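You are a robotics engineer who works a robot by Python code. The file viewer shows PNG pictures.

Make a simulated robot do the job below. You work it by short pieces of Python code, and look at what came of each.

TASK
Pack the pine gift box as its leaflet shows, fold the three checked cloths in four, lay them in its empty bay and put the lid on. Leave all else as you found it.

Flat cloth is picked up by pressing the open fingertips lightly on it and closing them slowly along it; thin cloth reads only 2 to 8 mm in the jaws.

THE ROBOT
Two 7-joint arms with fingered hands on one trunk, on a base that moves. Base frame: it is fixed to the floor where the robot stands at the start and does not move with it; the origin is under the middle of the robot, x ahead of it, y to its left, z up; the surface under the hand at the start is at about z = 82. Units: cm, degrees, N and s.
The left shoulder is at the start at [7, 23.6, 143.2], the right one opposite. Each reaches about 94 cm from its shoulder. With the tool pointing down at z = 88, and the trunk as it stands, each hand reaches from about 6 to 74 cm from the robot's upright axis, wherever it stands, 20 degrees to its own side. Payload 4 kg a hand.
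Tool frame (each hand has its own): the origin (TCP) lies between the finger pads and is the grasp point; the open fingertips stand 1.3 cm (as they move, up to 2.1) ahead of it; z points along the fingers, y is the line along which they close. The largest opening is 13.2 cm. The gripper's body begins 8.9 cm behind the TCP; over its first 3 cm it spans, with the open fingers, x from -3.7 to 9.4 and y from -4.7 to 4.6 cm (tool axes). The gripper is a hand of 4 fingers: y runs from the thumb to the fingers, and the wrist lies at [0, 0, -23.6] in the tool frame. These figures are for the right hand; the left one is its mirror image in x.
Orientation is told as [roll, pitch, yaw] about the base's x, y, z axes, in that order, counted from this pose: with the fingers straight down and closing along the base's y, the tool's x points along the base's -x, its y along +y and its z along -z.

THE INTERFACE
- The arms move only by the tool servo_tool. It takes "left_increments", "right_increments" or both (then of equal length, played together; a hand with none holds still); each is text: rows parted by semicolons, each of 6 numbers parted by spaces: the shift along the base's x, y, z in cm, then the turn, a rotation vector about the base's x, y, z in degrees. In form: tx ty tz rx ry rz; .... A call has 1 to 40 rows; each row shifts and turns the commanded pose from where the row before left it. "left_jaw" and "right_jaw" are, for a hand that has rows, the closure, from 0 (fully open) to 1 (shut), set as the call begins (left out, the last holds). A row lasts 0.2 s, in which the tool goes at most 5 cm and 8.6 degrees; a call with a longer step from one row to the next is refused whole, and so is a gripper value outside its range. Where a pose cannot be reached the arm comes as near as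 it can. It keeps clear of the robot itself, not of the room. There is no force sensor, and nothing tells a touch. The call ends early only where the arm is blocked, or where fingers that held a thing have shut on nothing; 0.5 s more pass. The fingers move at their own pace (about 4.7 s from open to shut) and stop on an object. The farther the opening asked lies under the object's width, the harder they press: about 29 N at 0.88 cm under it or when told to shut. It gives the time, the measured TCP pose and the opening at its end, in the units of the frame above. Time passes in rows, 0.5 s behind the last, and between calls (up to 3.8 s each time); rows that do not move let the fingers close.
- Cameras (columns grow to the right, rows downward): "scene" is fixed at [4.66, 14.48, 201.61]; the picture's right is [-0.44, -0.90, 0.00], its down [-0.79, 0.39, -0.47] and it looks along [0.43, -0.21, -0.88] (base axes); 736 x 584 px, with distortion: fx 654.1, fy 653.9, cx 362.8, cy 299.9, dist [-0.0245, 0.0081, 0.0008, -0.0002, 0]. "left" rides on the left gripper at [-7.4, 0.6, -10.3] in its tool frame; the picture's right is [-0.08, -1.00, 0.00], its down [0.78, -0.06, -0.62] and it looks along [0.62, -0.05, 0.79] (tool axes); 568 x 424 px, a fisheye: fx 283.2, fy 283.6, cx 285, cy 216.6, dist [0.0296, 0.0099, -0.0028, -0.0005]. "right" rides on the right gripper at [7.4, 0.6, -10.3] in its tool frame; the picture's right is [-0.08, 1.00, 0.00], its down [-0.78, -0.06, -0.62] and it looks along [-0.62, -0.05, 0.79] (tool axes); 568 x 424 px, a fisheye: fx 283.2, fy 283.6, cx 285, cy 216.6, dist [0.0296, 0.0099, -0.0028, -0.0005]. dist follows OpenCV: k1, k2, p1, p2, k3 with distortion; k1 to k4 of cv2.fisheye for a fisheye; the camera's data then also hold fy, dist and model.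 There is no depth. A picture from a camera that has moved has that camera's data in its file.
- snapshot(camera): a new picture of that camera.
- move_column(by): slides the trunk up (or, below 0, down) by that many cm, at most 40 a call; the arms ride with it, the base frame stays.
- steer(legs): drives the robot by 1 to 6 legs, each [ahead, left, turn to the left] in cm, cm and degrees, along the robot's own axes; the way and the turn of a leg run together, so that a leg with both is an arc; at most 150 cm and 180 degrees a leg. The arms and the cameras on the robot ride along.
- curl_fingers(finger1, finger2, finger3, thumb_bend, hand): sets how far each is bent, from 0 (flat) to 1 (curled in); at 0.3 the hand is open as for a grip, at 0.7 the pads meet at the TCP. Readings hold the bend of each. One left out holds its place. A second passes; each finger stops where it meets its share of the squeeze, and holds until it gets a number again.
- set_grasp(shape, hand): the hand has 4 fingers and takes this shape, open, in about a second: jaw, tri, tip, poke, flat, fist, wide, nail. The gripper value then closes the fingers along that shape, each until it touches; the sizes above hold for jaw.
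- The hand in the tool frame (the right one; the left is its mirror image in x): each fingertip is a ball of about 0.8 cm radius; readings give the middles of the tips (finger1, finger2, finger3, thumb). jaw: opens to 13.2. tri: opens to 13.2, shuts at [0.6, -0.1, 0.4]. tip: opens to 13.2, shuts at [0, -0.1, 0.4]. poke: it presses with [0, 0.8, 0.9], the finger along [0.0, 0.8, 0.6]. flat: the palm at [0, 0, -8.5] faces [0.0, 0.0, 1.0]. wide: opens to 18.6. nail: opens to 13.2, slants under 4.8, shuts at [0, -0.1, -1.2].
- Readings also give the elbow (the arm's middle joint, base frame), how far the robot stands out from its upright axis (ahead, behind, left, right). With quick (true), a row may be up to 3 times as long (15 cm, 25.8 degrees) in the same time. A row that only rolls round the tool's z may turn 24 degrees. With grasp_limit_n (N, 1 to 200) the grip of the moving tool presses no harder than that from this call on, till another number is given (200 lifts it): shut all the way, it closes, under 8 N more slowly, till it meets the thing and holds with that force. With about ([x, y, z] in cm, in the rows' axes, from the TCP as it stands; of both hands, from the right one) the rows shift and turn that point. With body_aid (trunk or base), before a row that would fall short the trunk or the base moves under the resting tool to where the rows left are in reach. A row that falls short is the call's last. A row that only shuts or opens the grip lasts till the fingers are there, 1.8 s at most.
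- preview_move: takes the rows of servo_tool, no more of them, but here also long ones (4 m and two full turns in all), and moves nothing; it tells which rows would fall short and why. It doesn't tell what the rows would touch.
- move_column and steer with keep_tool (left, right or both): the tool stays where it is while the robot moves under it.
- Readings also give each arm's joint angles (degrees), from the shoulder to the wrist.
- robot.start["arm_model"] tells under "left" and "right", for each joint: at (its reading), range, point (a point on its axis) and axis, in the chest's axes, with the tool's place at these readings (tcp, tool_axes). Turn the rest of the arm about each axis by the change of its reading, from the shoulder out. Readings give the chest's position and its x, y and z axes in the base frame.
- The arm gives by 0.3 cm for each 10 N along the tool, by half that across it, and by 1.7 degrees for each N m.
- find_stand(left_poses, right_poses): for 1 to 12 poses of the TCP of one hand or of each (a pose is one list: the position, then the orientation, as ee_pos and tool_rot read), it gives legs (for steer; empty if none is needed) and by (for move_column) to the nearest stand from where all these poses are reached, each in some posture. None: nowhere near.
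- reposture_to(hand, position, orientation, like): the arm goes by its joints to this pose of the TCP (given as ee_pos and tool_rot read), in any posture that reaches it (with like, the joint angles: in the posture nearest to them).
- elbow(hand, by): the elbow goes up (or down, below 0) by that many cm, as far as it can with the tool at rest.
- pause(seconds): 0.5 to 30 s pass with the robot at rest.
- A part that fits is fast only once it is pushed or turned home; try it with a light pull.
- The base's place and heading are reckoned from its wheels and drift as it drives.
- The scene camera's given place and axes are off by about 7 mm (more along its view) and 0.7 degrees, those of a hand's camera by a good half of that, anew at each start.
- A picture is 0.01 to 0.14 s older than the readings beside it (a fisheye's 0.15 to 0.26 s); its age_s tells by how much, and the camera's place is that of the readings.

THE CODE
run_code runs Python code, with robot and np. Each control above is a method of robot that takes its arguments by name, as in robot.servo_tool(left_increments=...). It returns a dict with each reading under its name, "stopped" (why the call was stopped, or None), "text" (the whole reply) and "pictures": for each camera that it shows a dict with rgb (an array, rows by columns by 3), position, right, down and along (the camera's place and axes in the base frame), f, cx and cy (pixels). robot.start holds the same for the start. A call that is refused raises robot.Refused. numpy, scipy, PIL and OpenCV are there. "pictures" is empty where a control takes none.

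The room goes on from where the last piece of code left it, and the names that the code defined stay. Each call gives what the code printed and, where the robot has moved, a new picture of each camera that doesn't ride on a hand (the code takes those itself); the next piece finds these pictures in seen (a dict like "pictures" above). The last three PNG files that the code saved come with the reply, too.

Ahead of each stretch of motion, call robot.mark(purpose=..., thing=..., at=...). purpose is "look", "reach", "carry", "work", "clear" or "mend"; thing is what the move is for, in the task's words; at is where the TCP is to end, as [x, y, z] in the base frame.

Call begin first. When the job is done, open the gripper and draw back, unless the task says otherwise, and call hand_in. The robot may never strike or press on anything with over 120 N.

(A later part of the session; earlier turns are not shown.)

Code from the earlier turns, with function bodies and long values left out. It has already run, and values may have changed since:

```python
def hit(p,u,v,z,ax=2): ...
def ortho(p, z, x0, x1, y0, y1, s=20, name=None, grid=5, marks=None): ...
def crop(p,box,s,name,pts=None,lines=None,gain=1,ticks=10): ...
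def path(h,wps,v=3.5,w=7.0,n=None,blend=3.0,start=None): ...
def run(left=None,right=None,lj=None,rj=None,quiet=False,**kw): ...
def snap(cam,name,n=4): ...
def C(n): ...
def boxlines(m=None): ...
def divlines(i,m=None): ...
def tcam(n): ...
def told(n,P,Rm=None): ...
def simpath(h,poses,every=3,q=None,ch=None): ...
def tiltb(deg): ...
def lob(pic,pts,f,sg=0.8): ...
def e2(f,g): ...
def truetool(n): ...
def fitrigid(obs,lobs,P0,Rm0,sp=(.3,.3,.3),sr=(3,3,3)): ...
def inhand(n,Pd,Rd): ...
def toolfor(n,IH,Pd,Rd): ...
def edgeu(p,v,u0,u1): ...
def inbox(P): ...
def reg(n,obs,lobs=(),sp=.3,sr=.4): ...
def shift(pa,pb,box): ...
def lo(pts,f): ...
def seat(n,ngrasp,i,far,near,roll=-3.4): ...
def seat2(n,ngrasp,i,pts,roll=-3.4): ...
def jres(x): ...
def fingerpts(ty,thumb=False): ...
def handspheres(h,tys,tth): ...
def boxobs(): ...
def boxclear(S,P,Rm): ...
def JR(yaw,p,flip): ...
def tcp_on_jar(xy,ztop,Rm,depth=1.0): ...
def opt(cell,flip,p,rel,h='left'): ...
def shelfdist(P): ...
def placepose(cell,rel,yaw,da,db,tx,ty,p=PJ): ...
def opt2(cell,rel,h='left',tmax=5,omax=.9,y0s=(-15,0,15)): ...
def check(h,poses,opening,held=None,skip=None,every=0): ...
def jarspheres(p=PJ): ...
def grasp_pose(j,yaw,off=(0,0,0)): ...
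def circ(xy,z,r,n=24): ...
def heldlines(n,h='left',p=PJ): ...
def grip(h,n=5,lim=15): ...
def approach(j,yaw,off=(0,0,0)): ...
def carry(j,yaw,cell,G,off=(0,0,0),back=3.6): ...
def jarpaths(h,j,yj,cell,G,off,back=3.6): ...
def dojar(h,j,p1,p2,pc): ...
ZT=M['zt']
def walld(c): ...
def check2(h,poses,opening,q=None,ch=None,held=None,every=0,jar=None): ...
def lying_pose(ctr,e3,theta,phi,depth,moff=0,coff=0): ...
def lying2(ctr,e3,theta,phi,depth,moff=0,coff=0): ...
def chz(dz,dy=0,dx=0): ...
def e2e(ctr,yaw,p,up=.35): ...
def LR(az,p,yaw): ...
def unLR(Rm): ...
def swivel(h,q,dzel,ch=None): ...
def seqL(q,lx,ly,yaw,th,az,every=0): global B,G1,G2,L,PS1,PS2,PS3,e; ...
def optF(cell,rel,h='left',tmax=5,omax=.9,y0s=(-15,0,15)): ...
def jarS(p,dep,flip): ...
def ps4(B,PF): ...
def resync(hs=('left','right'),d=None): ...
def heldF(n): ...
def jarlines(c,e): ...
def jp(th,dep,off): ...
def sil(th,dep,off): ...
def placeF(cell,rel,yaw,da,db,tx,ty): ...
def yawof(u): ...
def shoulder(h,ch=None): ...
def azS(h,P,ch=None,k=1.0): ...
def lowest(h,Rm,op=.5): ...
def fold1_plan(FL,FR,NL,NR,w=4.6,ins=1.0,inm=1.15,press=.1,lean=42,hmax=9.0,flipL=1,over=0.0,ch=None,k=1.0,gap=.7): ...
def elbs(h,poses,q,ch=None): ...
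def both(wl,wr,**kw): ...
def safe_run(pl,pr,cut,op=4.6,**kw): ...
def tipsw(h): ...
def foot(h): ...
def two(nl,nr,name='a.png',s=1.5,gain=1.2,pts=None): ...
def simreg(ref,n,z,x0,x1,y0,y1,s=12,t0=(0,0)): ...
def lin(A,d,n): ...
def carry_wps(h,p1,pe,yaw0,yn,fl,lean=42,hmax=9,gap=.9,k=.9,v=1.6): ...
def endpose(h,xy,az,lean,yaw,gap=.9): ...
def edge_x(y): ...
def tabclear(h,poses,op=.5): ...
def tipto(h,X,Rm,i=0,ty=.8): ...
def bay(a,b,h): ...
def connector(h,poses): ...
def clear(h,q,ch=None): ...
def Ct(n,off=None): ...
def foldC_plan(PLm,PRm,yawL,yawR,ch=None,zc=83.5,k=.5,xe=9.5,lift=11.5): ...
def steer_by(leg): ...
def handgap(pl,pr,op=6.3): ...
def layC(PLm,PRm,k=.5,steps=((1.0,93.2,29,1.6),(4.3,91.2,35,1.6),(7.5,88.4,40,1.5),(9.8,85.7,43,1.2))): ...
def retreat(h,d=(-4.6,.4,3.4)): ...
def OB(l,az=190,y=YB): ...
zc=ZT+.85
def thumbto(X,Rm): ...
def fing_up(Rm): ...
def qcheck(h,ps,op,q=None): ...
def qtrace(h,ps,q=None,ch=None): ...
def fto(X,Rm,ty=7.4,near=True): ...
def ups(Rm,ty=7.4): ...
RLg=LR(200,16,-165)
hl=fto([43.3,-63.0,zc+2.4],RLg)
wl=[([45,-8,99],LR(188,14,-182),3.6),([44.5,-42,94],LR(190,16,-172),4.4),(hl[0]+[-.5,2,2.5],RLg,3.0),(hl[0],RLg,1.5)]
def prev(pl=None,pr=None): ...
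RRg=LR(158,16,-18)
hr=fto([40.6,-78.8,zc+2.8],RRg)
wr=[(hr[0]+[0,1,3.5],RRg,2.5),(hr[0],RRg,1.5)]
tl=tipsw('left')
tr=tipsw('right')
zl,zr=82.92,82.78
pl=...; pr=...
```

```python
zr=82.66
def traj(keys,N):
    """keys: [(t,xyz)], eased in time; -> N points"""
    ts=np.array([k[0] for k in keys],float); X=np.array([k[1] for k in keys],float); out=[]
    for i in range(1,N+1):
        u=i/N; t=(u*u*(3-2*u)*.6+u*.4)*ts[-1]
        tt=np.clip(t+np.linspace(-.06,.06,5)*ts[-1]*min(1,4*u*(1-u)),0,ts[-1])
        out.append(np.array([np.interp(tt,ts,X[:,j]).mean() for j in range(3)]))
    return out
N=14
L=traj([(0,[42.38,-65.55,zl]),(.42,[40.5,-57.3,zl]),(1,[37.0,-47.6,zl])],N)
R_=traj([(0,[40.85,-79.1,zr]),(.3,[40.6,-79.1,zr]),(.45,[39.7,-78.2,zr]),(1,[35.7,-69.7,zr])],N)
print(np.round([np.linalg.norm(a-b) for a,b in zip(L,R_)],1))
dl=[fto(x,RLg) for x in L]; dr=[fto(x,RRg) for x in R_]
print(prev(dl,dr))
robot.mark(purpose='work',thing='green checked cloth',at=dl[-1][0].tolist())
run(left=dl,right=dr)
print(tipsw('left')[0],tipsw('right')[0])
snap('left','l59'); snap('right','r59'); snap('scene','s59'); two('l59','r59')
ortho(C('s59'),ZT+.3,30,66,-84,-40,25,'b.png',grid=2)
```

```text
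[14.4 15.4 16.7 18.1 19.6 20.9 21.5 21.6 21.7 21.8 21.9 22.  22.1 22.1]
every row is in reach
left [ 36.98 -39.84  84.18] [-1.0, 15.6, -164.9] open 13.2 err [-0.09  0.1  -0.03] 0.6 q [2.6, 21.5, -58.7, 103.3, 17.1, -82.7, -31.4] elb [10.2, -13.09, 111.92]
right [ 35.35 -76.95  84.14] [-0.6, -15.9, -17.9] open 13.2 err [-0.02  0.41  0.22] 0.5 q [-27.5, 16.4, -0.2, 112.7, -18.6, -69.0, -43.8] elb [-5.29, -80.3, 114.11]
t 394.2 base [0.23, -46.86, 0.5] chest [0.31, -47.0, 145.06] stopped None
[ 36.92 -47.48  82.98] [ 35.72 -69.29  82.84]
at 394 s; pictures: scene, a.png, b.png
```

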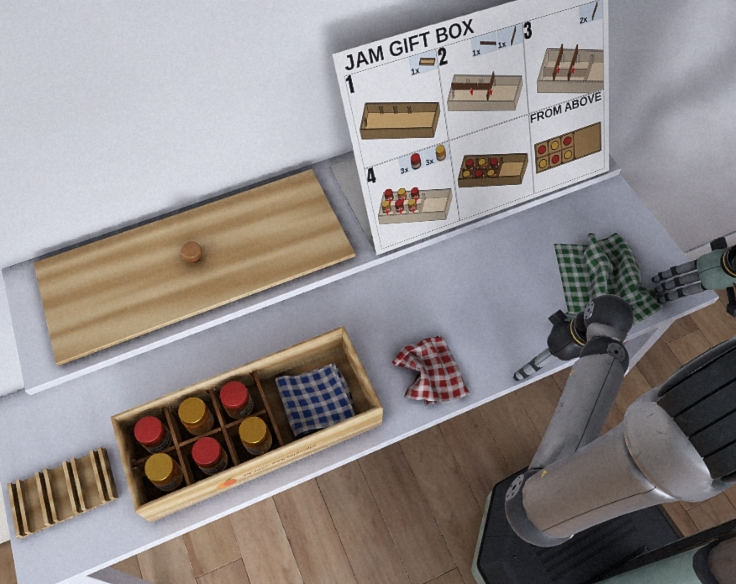

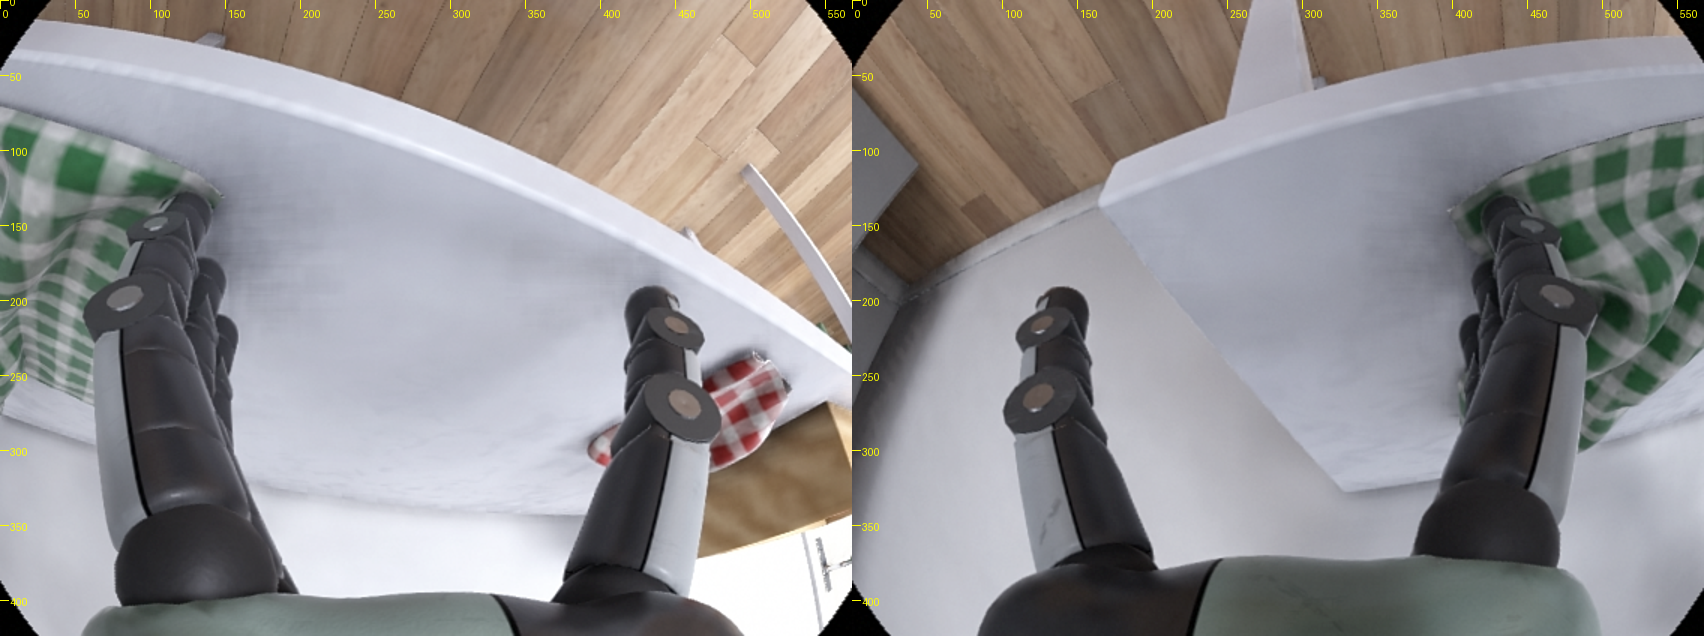

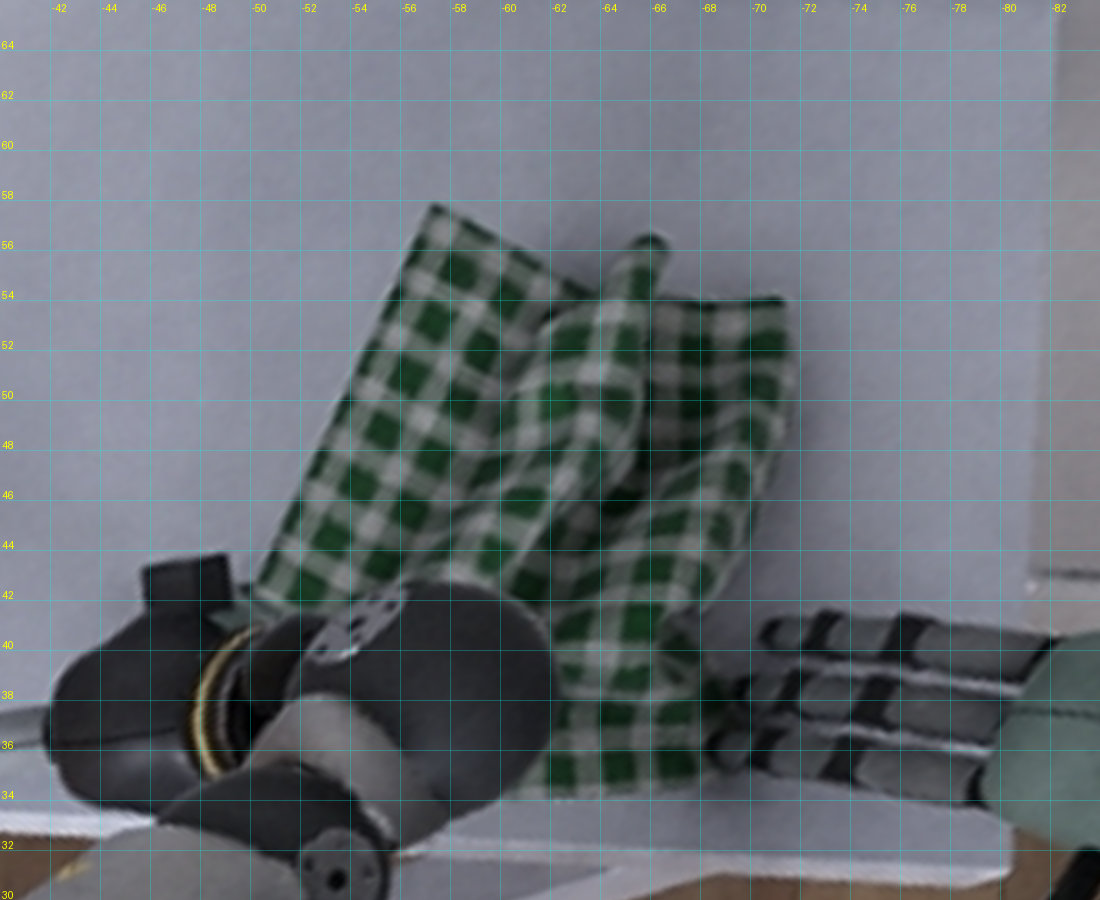

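```python
RLf=LR(190,26,-180); RRf=LR(168,22,-8); print(ups(RLf),ups(RRf))
hl=fto([56.0,-57.5,85.8],RLf); hr=fto([52.8,-70.5,85.9],RRf)
wl=[fto([37.2,-47.3,85.2],RLg)+(1.5,),fto([41,-48,87.3],LR(198,18,-168))+(2.5,),fto([54,-55.5,87.3],RLf)+(3,),hl+(1.5,)]
wr=[fto([35.8,-70.0,85.2],RRg)+(1.5,),fto([39,-71.5,88],RRg)+(2.5,),fto([51,-71.3,88],RRf)+(3,),hr+(1.5,)]
pl,pr=both(wl,wr,blend=2); print(len(pl))
N=10
L=traj([(0,[56.1,-57.95,zl]),(.5,[58.2,-52.2,zl]),(1,[59.7,-46.3,zl])],N)
R_=traj([(0,[52.9,-70.4,zr]),(.5,[56,-70.3,zr]),(1,[58.4,-68.8,zr])],N)
dl=[fto(x,RLf) for x in L]; dr=[fto(x,RRf) for x in R_]
ql=check2('left',pl+dl,13.2,every=4); qr=check2('right',pr+dr,13.2,every=4); print(handgap(pl+dl,pr+dr,13.2))
print(prev(pl+dl,pr+dr))
```

```text
[0.  1.  2.  2.2] [1.7 0.9 0.  1.3]
14
0 [ 37.1  -39.9   84.53] [  3.  21. -59. 103.  17. -83. -32.] j6 {'shelf': 16.6, 'box': 26.9, 'wall': 29.1, 'table': 0.2, 'lim': 31.8, 'jars': 47.4}
4 [ 42.03 -40.84  88.58] [  8.  19. -56. 104.  14. -87. -36.] j6 {'shelf': 11.6, 'box': 27.3, 'wall': 24.5, 'table': 4.1, 'lim': 27.8, 'jars': 47.4}
8 [ 51.74 -46.02  89.14] [ 18.   9. -56.  88.   9. -81. -40.] j6 {'shelf': 4.5, 'box': 30.0, 'wall': 15.4, 'table': 4.3, 'lim': 32.4, 'jars': 52.3}
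12 [ 57.53 -50.    87.96] [ 25.   1. -56.  71.   7. -74. -42.] j6 {'shelf': 2.6, 'box': 32.4, 'wall': 9.7, 'table': 2.9, 'lim': 24.1, 'jars': 56.4}
16 [ 58.88 -47.78  84.93] [ 25.   1. -54.  65.   5. -68. -42.] j6 {'shelf': 5.4, 'box': 31.3, 'wall': 8.5, 'table': -0.1, 'lim': 24.2, 'jars': 54.3}
20 [ 60.68 -41.95  84.93] [ 24.   6. -47.  69.   0. -66. -44.] j6 {'shelf': 5.3, 'box': 27.6, 'wall': 7.1, 'table': -0.1, 'lim': 29.0, 'jars': 48.7}
23 [ 61.43 -39.    84.93] [ 23.   8. -43.  70.  -2. -65. -45.] j6 {'shelf': 5.3, 'box': 24.8, 'wall': 6.5, 'table': -0.1, 'lim': 31.2, 'jars': 45.9}
{'shelf': (2.4, 10), 'box': (24.8, 23), 'wall': (6.5, 23), 'table': (-0.1, 14), 'jars': (45.9, 23), 'ik': (0.0, 23), 'q6': (87, 4), 'lim': (22.2, 14)}
0 [ 35.38 -77.39  84.18] [-27.  17.  -1. 112. -18. -70. -44.] j6 {'shelf': 25.5, 'box': 64.0, 'wall': 28.9, 'table': -0.1, 'lim': 31.7, 'jars': 84.2}
4 [ 38.32 -78.8   88.62] [-22.   7.  11. 116. -30. -78. -49.] j6 {'shelf': 23.7, 'box': 65.2, 'wall': 25.9, 'table': 4.3, 'lim': 28.2, 'jars': 85.3}
8 [ 47.95 -78.95  89.44] [ -9.  10.   8. 105. -30. -76. -53.] j6 {'shelf': 20.2, 'box': 64.9, 'wall': 17.1, 'table': 5.0, 'lim': 32.6, 'jars': 85.2}
12 [ 53.5  -78.14  87.61] [ -1.  14.   1.  94. -25. -70. -54.] j6 {'shelf': 18.7, 'box': 63.8, 'wall': 12.0, 'table': 3.1, 'lim': 36.8, 'jars': 84.5}
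16 [ 55.31 -77.92  84.18] [  2.  16.  -4.  85. -20. -64. -55.] j6 {'shelf': 19.4, 'box': 63.5, 'wall': 10.2, 'table': -0.4, 'lim': 38.6, 'jars': 84.3}
20 [ 58.07 -77.12  84.18] [  7.  15.  -7.  80. -19. -64. -56.] j6 {'shelf': 18.5, 'box': 62.6, 'wall': 7.5, 'table': -0.4, 'lim': 38.0, 'jars': 83.5}
23 [ 59.26 -76.37  84.18] [  9.  15.  -8.  78. -18. -64. -56.] j6 {'shelf': 17.7, 'box': 61.9, 'wall': 6.3, 'table': -0.4, 'lim': 37.5, 'jars': 82.8}
{'shelf': (17.7, 23), 'box': (61.9, 23), 'wall': (6.3, 23), 'table': (-0.4, 14), 'jars': (82.8, 23), 'ik': (0.0, 23), 'q6': (79, 5), 'lim': (27.9, 3)}
(np.float64(11.7), 13)
every row is in reach
at 394 s; pictures: scene
```

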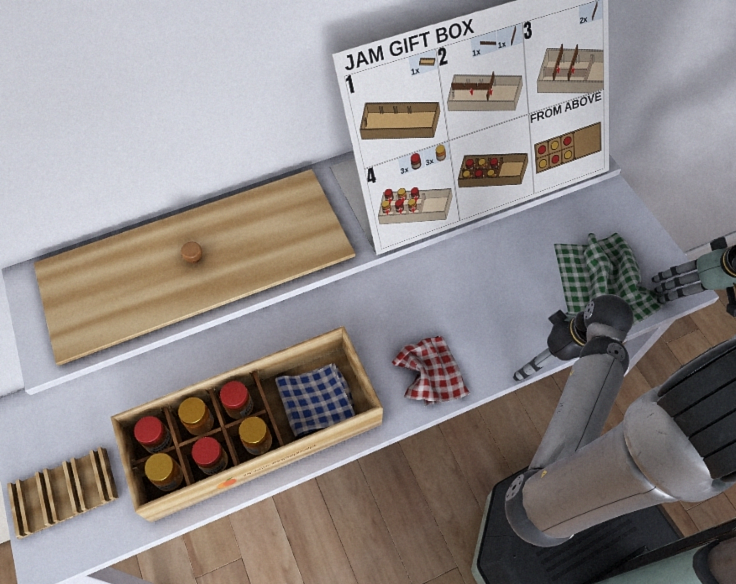

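```python
RLf=LR(188,29,-180); print(ups(RLf))
hl=fto([56.0,-57.5,85.3],RLf)
wl=[fto([37.2,-47.1,85.0],RLg)+(1.5,),fto([41,-47.5,86.3],LR(198,20,-168))+(2.5,),fto([53,-54.5,86.0],RLf)+(3,),hl+(1.5,)]
pl,pr=both(wl,wr,blend=2); check2('left',pl,13.2)
robot.mark(purpose='reach',thing='green checked cloth',at=hl[0].tolist())
safe_run(pl,pr,7)
tl=tipsw('left'); tr=tipsw('right'); print(tl[0],tr[0])
snap('left','l60'); snap('right','r60'); snap('scene','s60'); two('l60','r60')
ortho(C('l60'),ZT+.2,47,63,-65,-49,50,'b.png',grid=1,marks=[tl[0][:2]])
ortho(C('r60'),ZT+.2,44,60,-78,-62,50,'c.png',grid=1,marks=[tr[0][:2]])
```

```text
[0.  1.1 2.2 2.2]
{'shelf': (4.0, 13), 'box': (26.4, 2), 'wall': (9.6, 13), 'table': (0.2, 0), 'jars': (46.7, 3), 'ik': (0.0, 13), 'q6': (86, 2), 'lim': (25.6, 13)}
left [ 57.56 -49.93  87.06] [-4.3, 28.2, 179.4] open 13.2 err [-0.09  0.26 -0.28] 0.7 q [26.1, 3.3, -60.6, 72.2, 7.1, -71.4, -36.7] elb [23.8, -24.0, 114.39]
right [ 53.62 -77.71  87.48] [-1.6, -21.7, -7.8] open 13.2 err [-0.04  0.36  0.06] 0.3 q [-1.5, 14.1, 0.5, 95.1, -26.0, -70.2, -52.9] elb [9.6, -78.91, 111.3]
t 399.3 base [0.23, -46.86, 0.5] chest [0.6, -47.07, 145.01] stopped None
[ 55.94 -57.23  85.06] [ 52.8  -70.21  85.97]
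at 399 s; pictures: scene, a.png, b.png, c.png
```

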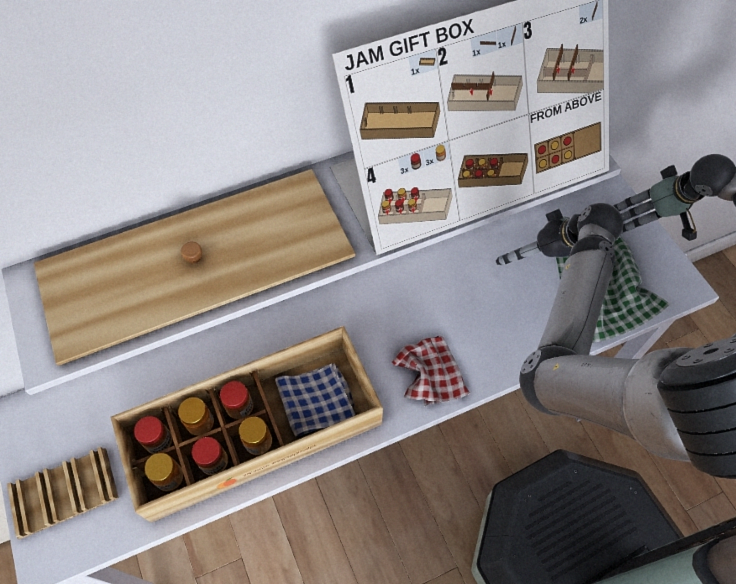

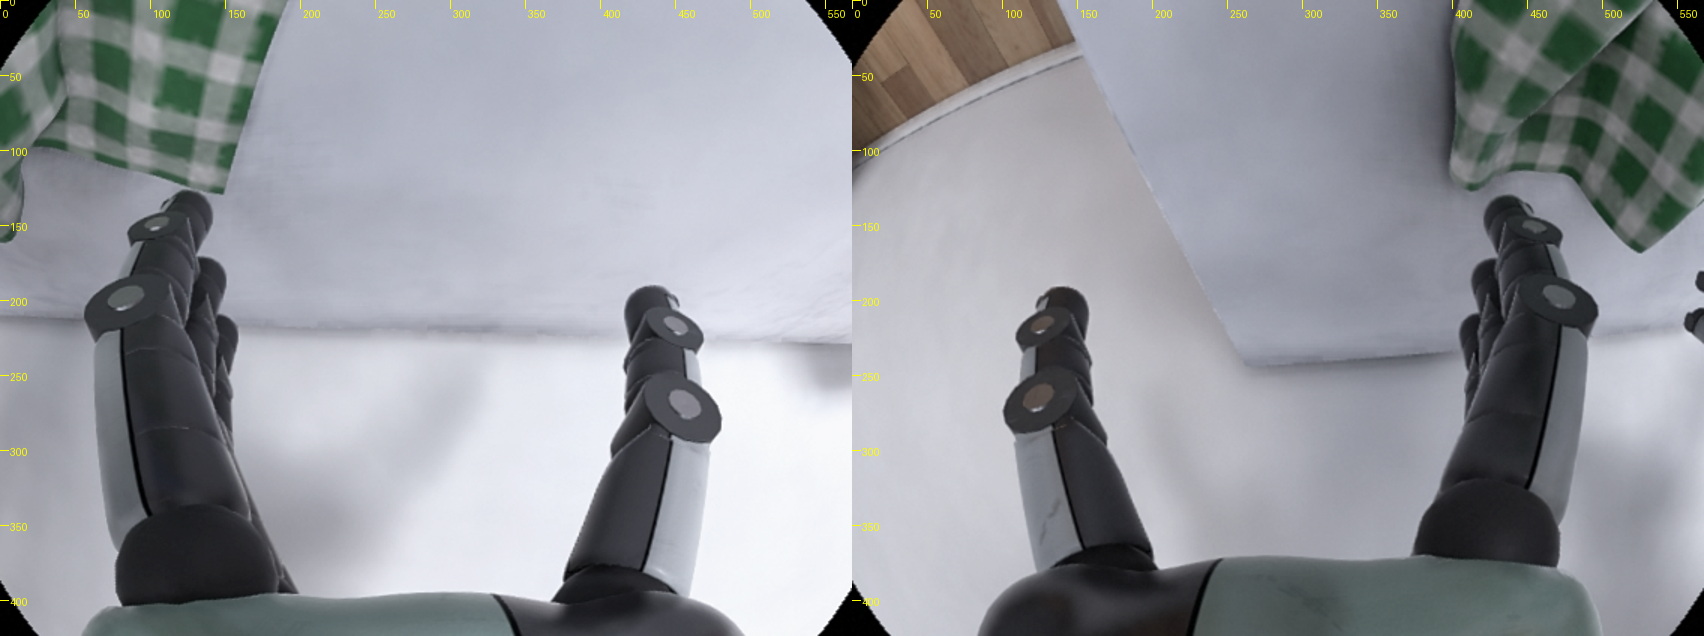

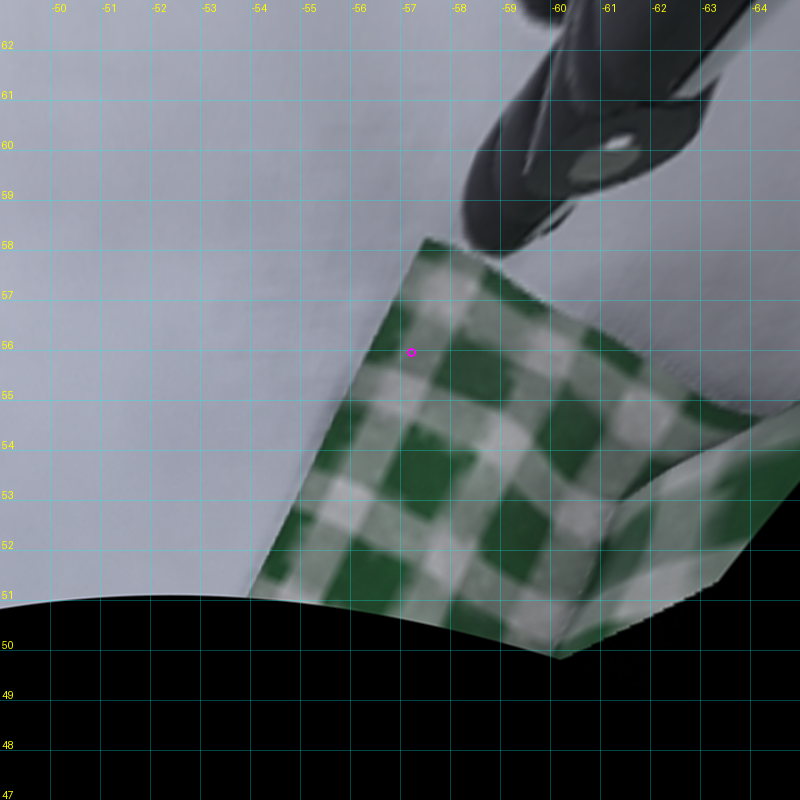

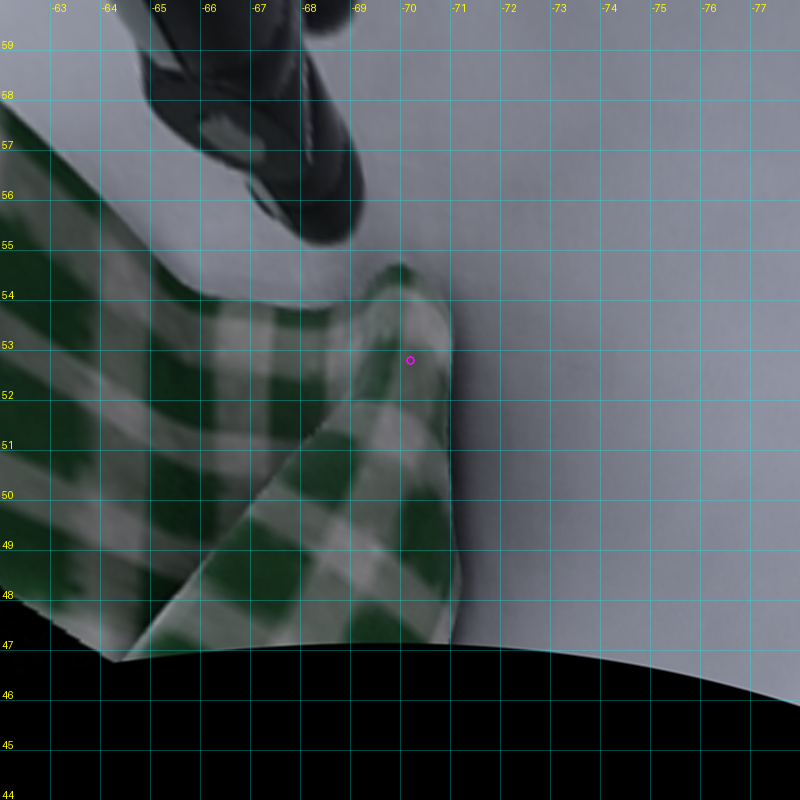

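```python
snap('right','r60',8); snap('scene','s60',8)
crop(C('r60'),(380,0,568,180),5,'a.png',ticks=10,gain=1.7)
crop(C('s59'),(545,220,675,330),9,'b.png',ticks=10,gain=1.4)
crop(C('s60'),(570,220,690,350),8,'c.png',ticks=10,gain=1.4)
```

```text
at 399 s; pictures: a.png, b.png, c.png
```

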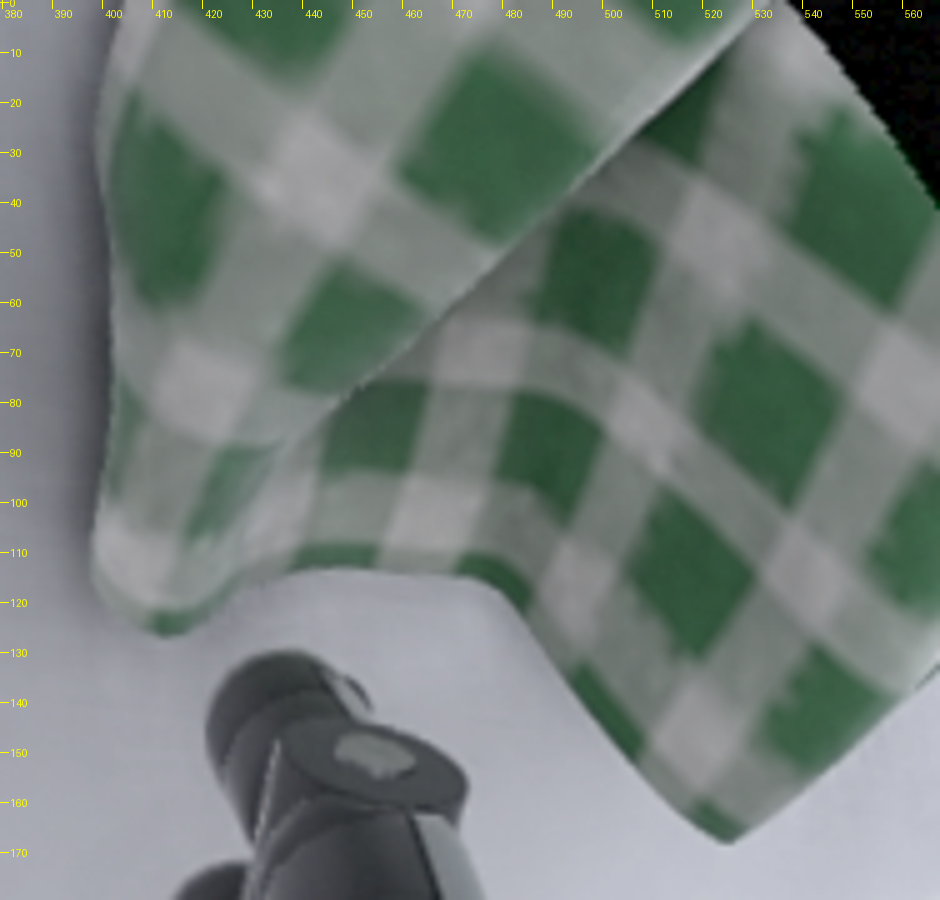

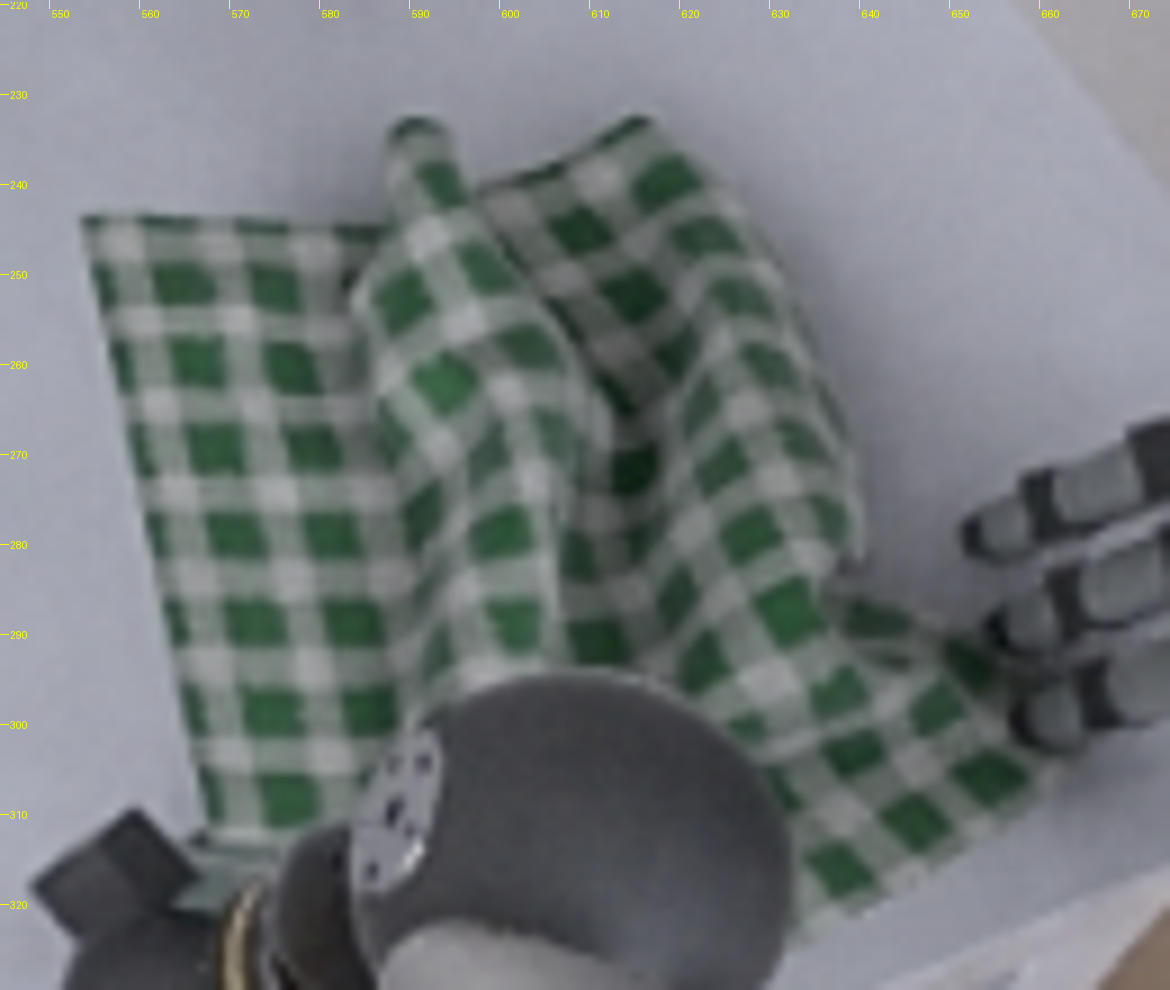

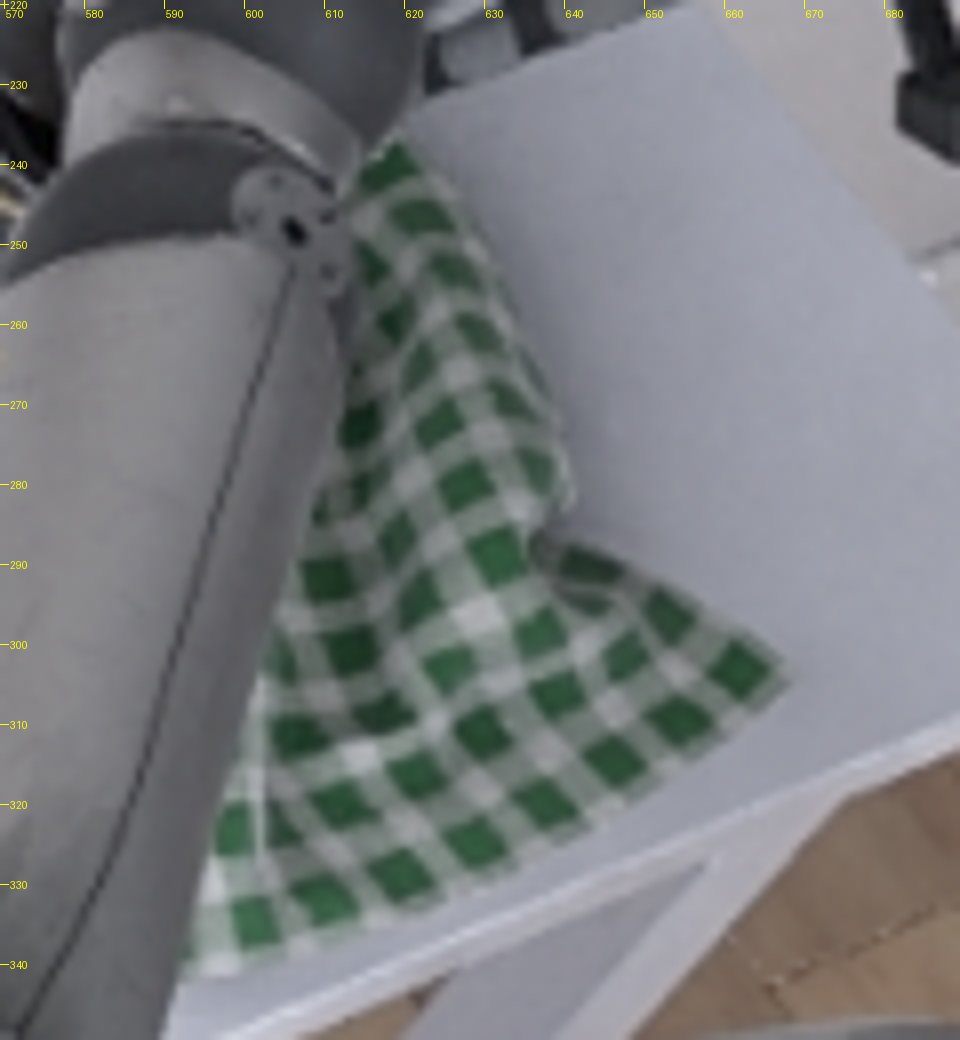

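```python
PLp=np.array([56.55,-58.3,zl]); PRp=np.array([52.8,-68.0,zr+.04])
pl,pr=both([fto(PLp+[0,0,.9],RLf)+(1.2,),fto(PLp,RLf)+(.6,)],[fto(PRp+[0,0,2.3],RRf)+(1.8,),fto(PRp+[0,0,.8],RRf)+(1.2,),fto(PRp,RRf)+(.6,)],blend=1.5)
N=12
L=traj([(0,PLp),(.5,[58.6,-52.0,zl]),(1,[60.1,-46.5,zl])],N)
R_=traj([(0,PRp),(.5,[55.6,-66.6,zr+.04]),(1,[59.1,-64.1,zr+.04])],N)
print(np.round([np.linalg.norm(a-b) for a,b in zip(L,R_)],1))
dl=[fto(x,RLf) for x in L]; dr=[fto(x,RRf) for x in R_]
check2('left',pl+dl,13.2); check2('right',pr+dr,13.2); print(handgap(pl+dl,pr+dr,13.2)); print(prev(pl+dl,pr+dr))
run(left=pl,right=pr)
robot.mark(purpose='work',thing='green checked cloth',at=dl[-1][0].tolist())
run(left=dl,right=dr)
print(tipsw('left')[0],tipsw('right')[0])
snap('left','l61'); snap('right','r61'); snap('scene','s61'); two('l61','r61')
ortho(C('s61'),ZT+.3,30,66,-84,-40,25,'b.png',grid=2)
```

```text
[10.8 11.4 12.1 13.  13.9 14.8 15.5 16.  16.5 17.  17.4 17.6]
{'shelf': (4.2, 0), 'box': (25.0, 17), 'wall': (6.2, 17), 'table': (-0.1, 5), 'jars': (46.1, 17), 'ik': (0.0, 17), 'q6': (71, 0), 'lim': (23.4, 5)}
{'shelf': (13.6, 17), 'box': (57.2, 17), 'wall': (5.9, 17), 'table': (-0.3, 5), 'jars': (78.2, 17), 'ik': (0.0, 17), 'q6': (70, 0), 'lim': (36.6, 17)}
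(np.float64(8.5), 5)
every row is in reach
left [ 58.19 -50.83  85.  ] [-3.7, 28.5, 179.4] open 13.2 err [-0.01  0.16  0.04] 0.7 q [26.9, 0.8, -61.0, 65.5, 7.0, -66.6, -36.0] elb [24.18, -25.6, 114.71]
right [ 53.63 -75.23  84.44] [-1.2, -21.8, -8.0] open 13.18 err [-0.03  0.34  0.22] 0.4 q [-0.6, 16.3, -7.5, 90.6, -19.4, -65.7, -51.4] elb [10.11, -79.8, 111.6]
t 400.9 base [0.23, -46.85, 0.5] chest [0.45, -47.0, 145.01] stopped None
left [ 61.73 -39.17  85.06] [-3.3, 28.6, 179.4] open 13.2 err [-0.02  0.02  0.1 ] 1.0 q [22.7, 10.8, -47.0, 72.4, -2.0, -62.5, -41.1] elb [22.43, -18.98, 113.99]
right [ 59.85 -71.33  84.53] [-1.0, -21.9, -7.9] open 13.2 err [-0.11  0.34  0.31] 0.6 q [10.7, 13.7, -14.6, 79.2, -15.5, -65.3, -51.4] elb [16.61, -77.91, 112.29]
t 403.6 base [0.23, -46.86, 0.5] chest [0.47, -46.97, 145.02] stopped None
[ 60.07 -46.48  83.17] [ 59.   -63.73  83.16]
at 404 s; pictures: scene, a.png, b.png
```

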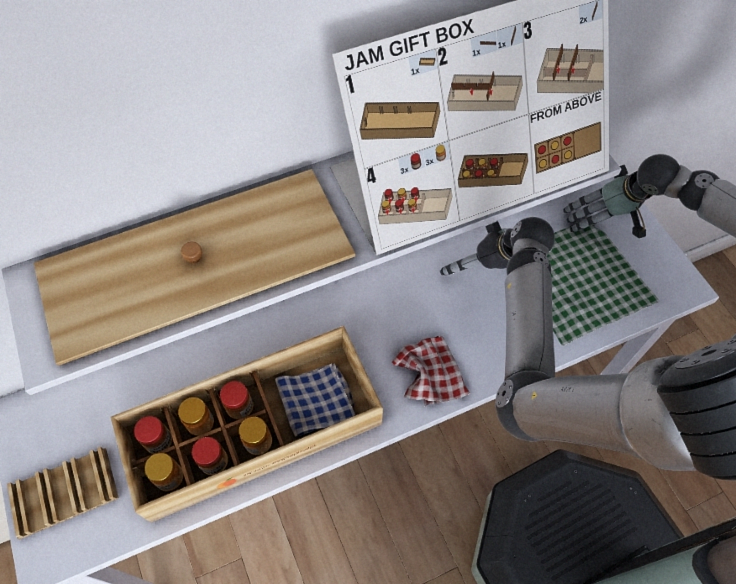

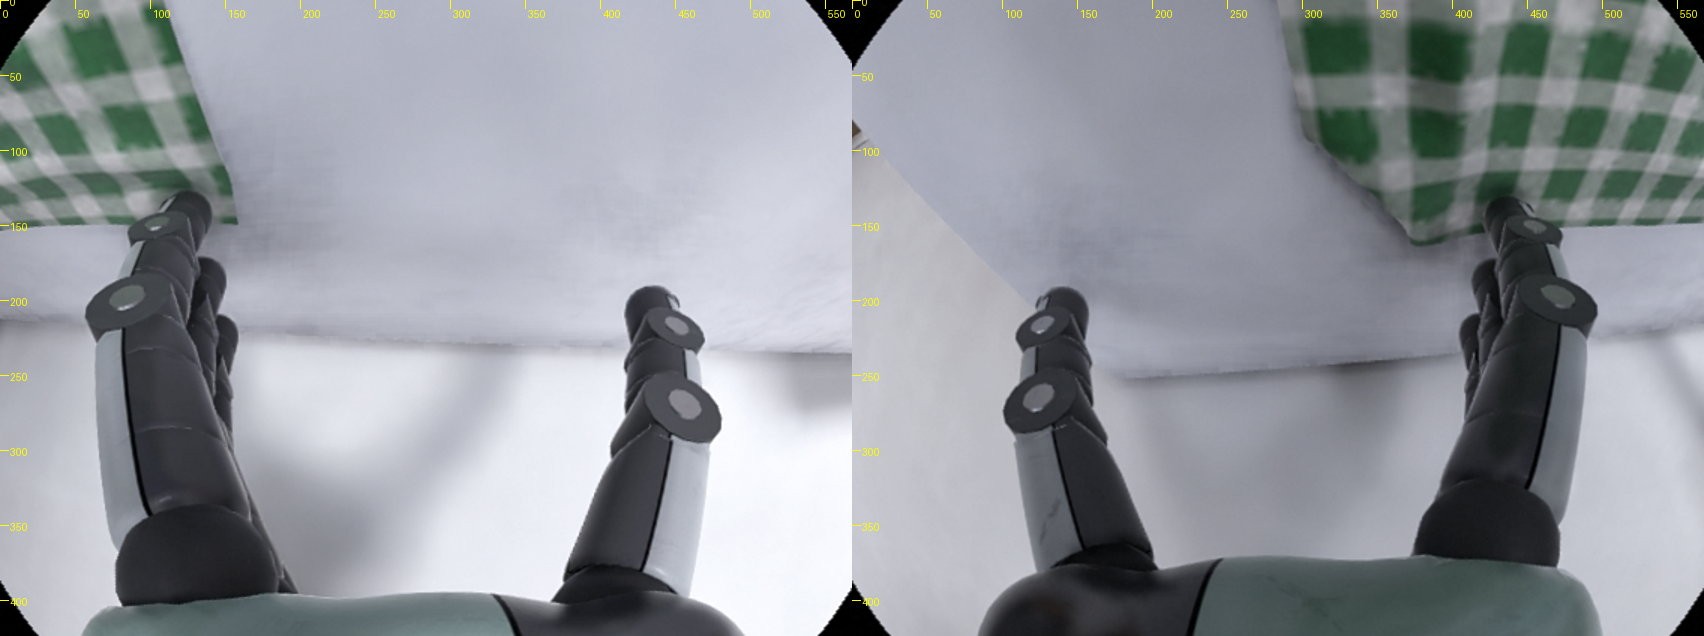

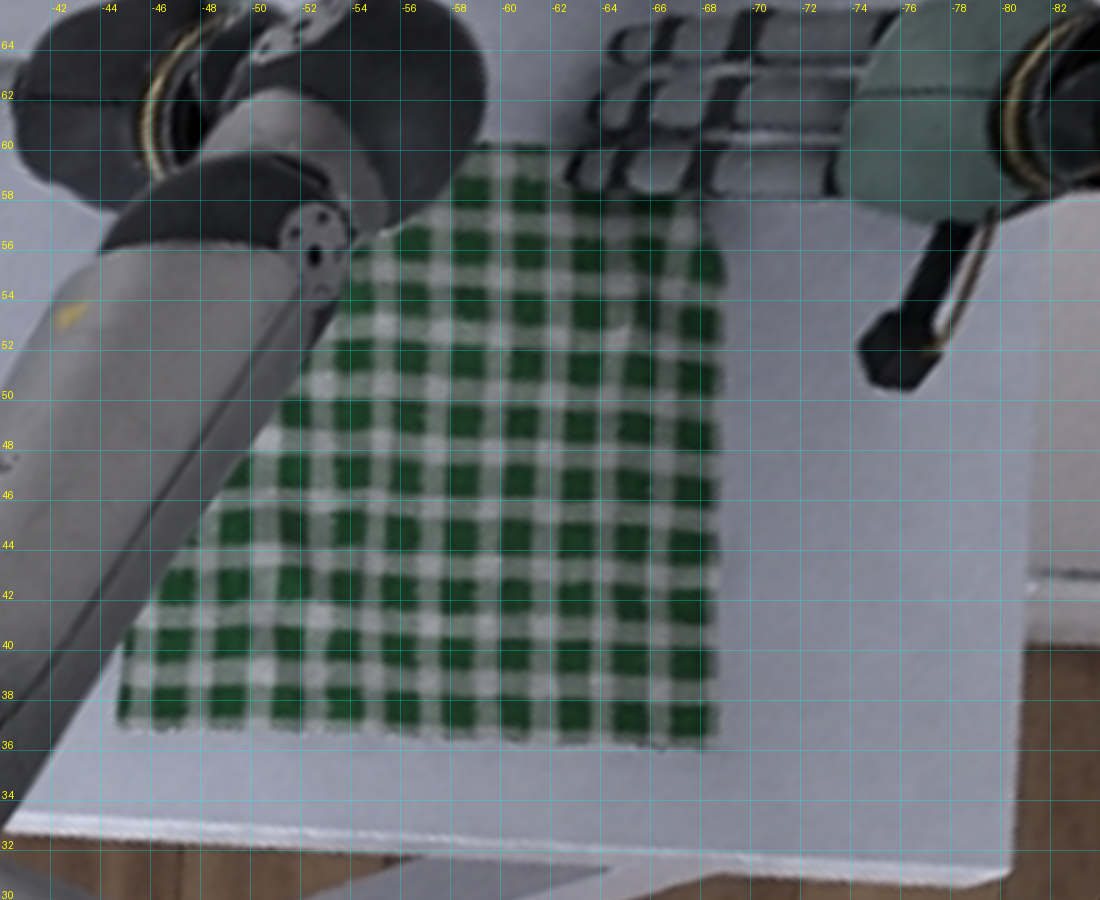

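```python
PLm=np.array([49.2,-48.0]); PRm=np.array([48.1,-66.1]); yw=-2.0
F=foldC_plan(PLm,PRm,yw,yw,lift=11.8); LY=layC(PLm,PRm)
wl=[fto([59.8,-46.3,85.2],RLf)+(1.5,),([55,-43,88.5],LR(175,28,-150),3)]+F['left']['pre']
wr=[fto([58.7,-64.2,85.6],RRf)+(1.5,),([55,-69,89],LR(185,20,25),3)]+F['right']['pre']
pl,pr=both(wl,wr,blend=2,w=8); print(len(pl))
ql=check2('left',pl,7,every=3); qr=check2('right',pr,7,every=3); print(handgap(pl,pr,7))
N=16
al=path('left',[F['left']['P0']]+F['left']['lift']+LY['left'],start=pl[-1],n=N+3); ar=path('right',[F['right']['P0']]+F['right']['lift']+LY['right'],start=pr[-1],n=N+3)
check2('left',al,1,q=ql,every=3); check2('right',ar,1,q=qr,every=3); print(handgap(al,ar,1))
print(prev((pl+al)[:40],(pr+ar)[:40]))
```

```text
19
0 [ 61.71 -39.16  85.27] [ 23.  11. -48.  72.  -2. -63. -41.] j6 {'shelf': 5.6, 'box': 26.2, 'wall': 6.5, 'table': 0.4, 'lim': 33.7, 'jars': 48.0}
3 [ 59.65 -40.11  87.59] [ 19.  11. -44.  80.   0. -67. -37.] j6 {'shelf': 3.2, 'box': 26.9, 'wall': 8.0, 'table': 3.2, 'lim': 33.9, 'jars': 48.6}
6 [ 55.33 -42.79  88.46] [ 11.   9. -41.  89.   9. -69. -28.] j6 {'shelf': 4.2, 'box': 29.2, 'wall': 11.3, 'table': 3.8, 'lim': 31.5, 'jars': 51.6}
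9 [ 52.11 -44.69  89.37] [  8.   5. -42.  92.  21. -74. -18.] j6 {'shelf': 4.6, 'box': 31.8, 'wall': 13.7, 'table': 4.3, 'lim': 28.1, 'jars': 54.6}
12 [ 49.06 -46.47  90.29] [  6.   2. -44.  95.  33. -79.  -7.] j6 {'shelf': 5.3, 'box': 34.0, 'wall': 16.6, 'table': 5.2, 'lim': 25.2, 'jars': 56.9}
15 [ 47.44 -47.87  89.48] [  7.  -3. -42.  90.  39. -85.   0.] j6 {'shelf': 3.9, 'box': 35.8, 'wall': 18.1, 'table': 4.9, 'lim': 20.0, 'jars': 58.7}
18 [ 49.2 -48.   85.6] [ 15. -11. -33.  70.  34. -88.  -1.] j6 {'shelf': 2.3, 'box': 36.7, 'wall': 15.6, 'table': 2.0, 'lim': 11.7, 'jars': 59.0}
{'shelf': (1.9, 16), 'box': (26.2, 0), 'wall': (6.5, 0), 'table': (0.4, 0), 'jars': (47.9, 1), 'ik': (0.0, 18), 'q6': (88, 18), 'lim': (11.7, 18)}
0 [ 59.92 -71.68  84.56] [ 11.  14. -15.  78. -15. -65. -51.] j6 {'shelf': 13.4, 'box': 58.8, 'wall': 6.2, 'table': 0.1, 'lim': 37.0, 'jars': 79.7}
3 [ 58.56 -71.15  87.53] [  9.  14. -11.  86. -22. -70. -54.] j6 {'shelf': 12.2, 'box': 58.7, 'wall': 8.1, 'table': 3.0, 'lim': 36.7, 'jars': 79.5}
6 [ 55.3  -69.23  88.84] [  6.  13.  -7.  92. -40. -72. -64.] j6 {'shelf': 11.7, 'box': 56.7, 'wall': 11.5, 'table': 4.1, 'lim': 36.0, 'jars': 77.5}
9 [ 51.89 -67.99  89.66] [  3.  15.  -8.  98. -53. -73. -72.] j6 {'shelf': 11.2, 'box': 56.2, 'wall': 13.6, 'table': 4.7, 'lim': 31.0, 'jars': 76.6}
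12 [ 48.46 -66.87  90.39] [  2.  18. -11. 103. -64. -73. -79.] j6 {'shelf': 11.3, 'box': 56.5, 'wall': 16.3, 'table': 5.3, 'lim': 19.7, 'jars': 76.6}
15 [ 46.26 -66.01  89.72] [  6.  16. -11. 100. -83. -75. -81.] j6 {'shelf': 10.6, 'box': 57.1, 'wall': 18.2, 'table': 5.1, 'lim': 0.9, 'jars': 77.2}
18 [ 48.1 -66.1  85.6] [  14.   -0.    7.   77.  -83.  -92. -102.] j6 {'shelf': 9.0, 'box': 56.7, 'wall': 15.2, 'table': 2.0, 'lim': 1.3, 'jars': 77.1}
{'shelf': (8.9, 17), 'box': (56.2, 8), 'wall': (6.2, 0), 'table': (0.1, 0), 'jars': (76.5, 10), 'ik': (0.0, 18), 'q6': (92, 18), 'lim': (0.0, 16)}
(np.float64(2.3), 18)
0 [ 49.2 -48.   85.1] [ 15. -12. -33.  69.  33. -87.  -1.] j6 {'shelf': 2.8, 'box': 36.8, 'wall': 16.2, 'table': 1.6, 'lim': 11.3, 'jars': 59.0}
3 [ 49.2  -48.    86.42] [ 11.  -9. -35.  78.  34. -85.  -2.] j6 {'shelf': 2.3, 'box': 36.4, 'wall': 16.8, 'table': 2.7, 'lim': 14.1, 'jars': 58.7}
6 [ 49.33 -48.01  92.06] [  6.  -2. -42.  95.  39. -80.  -1.] j6 {'shelf': 4.3, 'box': 35.7, 'wall': 17.8, 'table': 8.0, 'lim': 21.5, 'jars': 58.8}
9 [ 48.04 -47.93  93.59] [  1.   3. -46. 103.  41. -73.   1.] fl {'shelf': 8.1, 'box': 36.0, 'wall': 19.7, 'table': 9.4, 'lim': 25.8, 'jars': 58.6}
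12 [ 44.   -47.68  90.58] [-10.   6. -46. 106.  35. -56.   6.] hb-1.52.3 {'shelf': 14.2, 'box': 37.6, 'wall': 24.0, 'table': 6.3, 'lim': 29.4, 'jars': 57.8}
15 [ 40.77 -47.49  87.49] [-16.  10. -47. 104.  32. -43.  11.] hb-1.52.3 {'shelf': 19.6, 'box': 36.9, 'wall': 27.4, 'table': 3.1, 'lim': 32.6, 'jars': 57.3}
18 [ 39.42 -47.41  85.9 ] [-17.  11. -47. 102.  30. -37.  14.] hb-1.52.3 {'shelf': 22.1, 'box': 36.6, 'wall': 28.9, 'table': 1.5, 'lim': 33.7, 'jars': 57.1}
{'shelf': (2.3, 3), 'box': (35.4, 7), 'wall': (16.2, 0), 'table': (1.2, 1), 'jars': (57.1, 17), 'ik': (0.0, 18), 'q6': (87, 0), 'lim': (11.3, 0)}
0 [ 48.1 -66.1  85.1] [  13.    2.    4.   76.  -80.  -89. -101.] j6 {'shelf': 9.2, 'box': 56.7, 'wall': 15.6, 'table': 1.6, 'lim': 3.6, 'jars': 77.0}
3 [ 48.1  -66.1   86.46] [   9.    6.   -1.   86.  -76.  -84. -100.] j6 {'shelf': 9.2, 'box': 56.9, 'wall': 16.1, 'table': 2.8, 'lim': 8.2, 'jars': 77.1}
6 [ 48.24 -66.11  92.13] [  1.  16.  -9. 106. -65. -76. -98.] j6 {'shelf': 10.9, 'box': 57.1, 'wall': 17.3, 'table': 8.1, 'lim': 18.6, 'jars': 77.3}
9 [ 46.97 -66.03  93.46] [  -2.   34.  -26.  116.  -36.  -68. -101.] block {'shelf': 12.4, 'box': 57.1, 'wall': 19.4, 'table': 9.2, 'lim': 27.9, 'jars': 77.3}
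12 [ 42.94 -65.79  90.41] [  -2.   47.  -54.  117.   17.  -58. -124.] hb-1.5-2.3 {'shelf': 17.5, 'box': 57.0, 'wall': 24.3, 'table': 5.9, 'lim': 26.5, 'jars': 77.1}
15 [ 39.68 -65.59  87.3 ] [  -6.   45.  -62.  113.   36.  -47. -136.] hb-1.5-2.3 {'shelf': 22.4, 'box': 57.0, 'wall': 28.0, 'table': 2.5, 'lim': 30.9, 'jars': 77.2}
18 [ 38.32 -65.51  85.7 ] [  -8.   44.  -64.  110.   40.  -41. -137.] hb-1.5-2.3 {'shelf': 24.7, 'box': 57.0, 'wall': 29.4, 'table': 0.8, 'lim': 33.9, 'jars': 77.3}
{'shelf': (9.2, 0), 'box': (56.7, 0), 'wall': (15.6, 0), 'table': (0.8, 18), 'jars': (77.0, 0), 'ik': (0.0, 18), 'q6': (89, 0), 'lim': (3.6, 0)}
(np.float64(2.3), 0)
every row is in reach
at 404 s; pictures: scene
```

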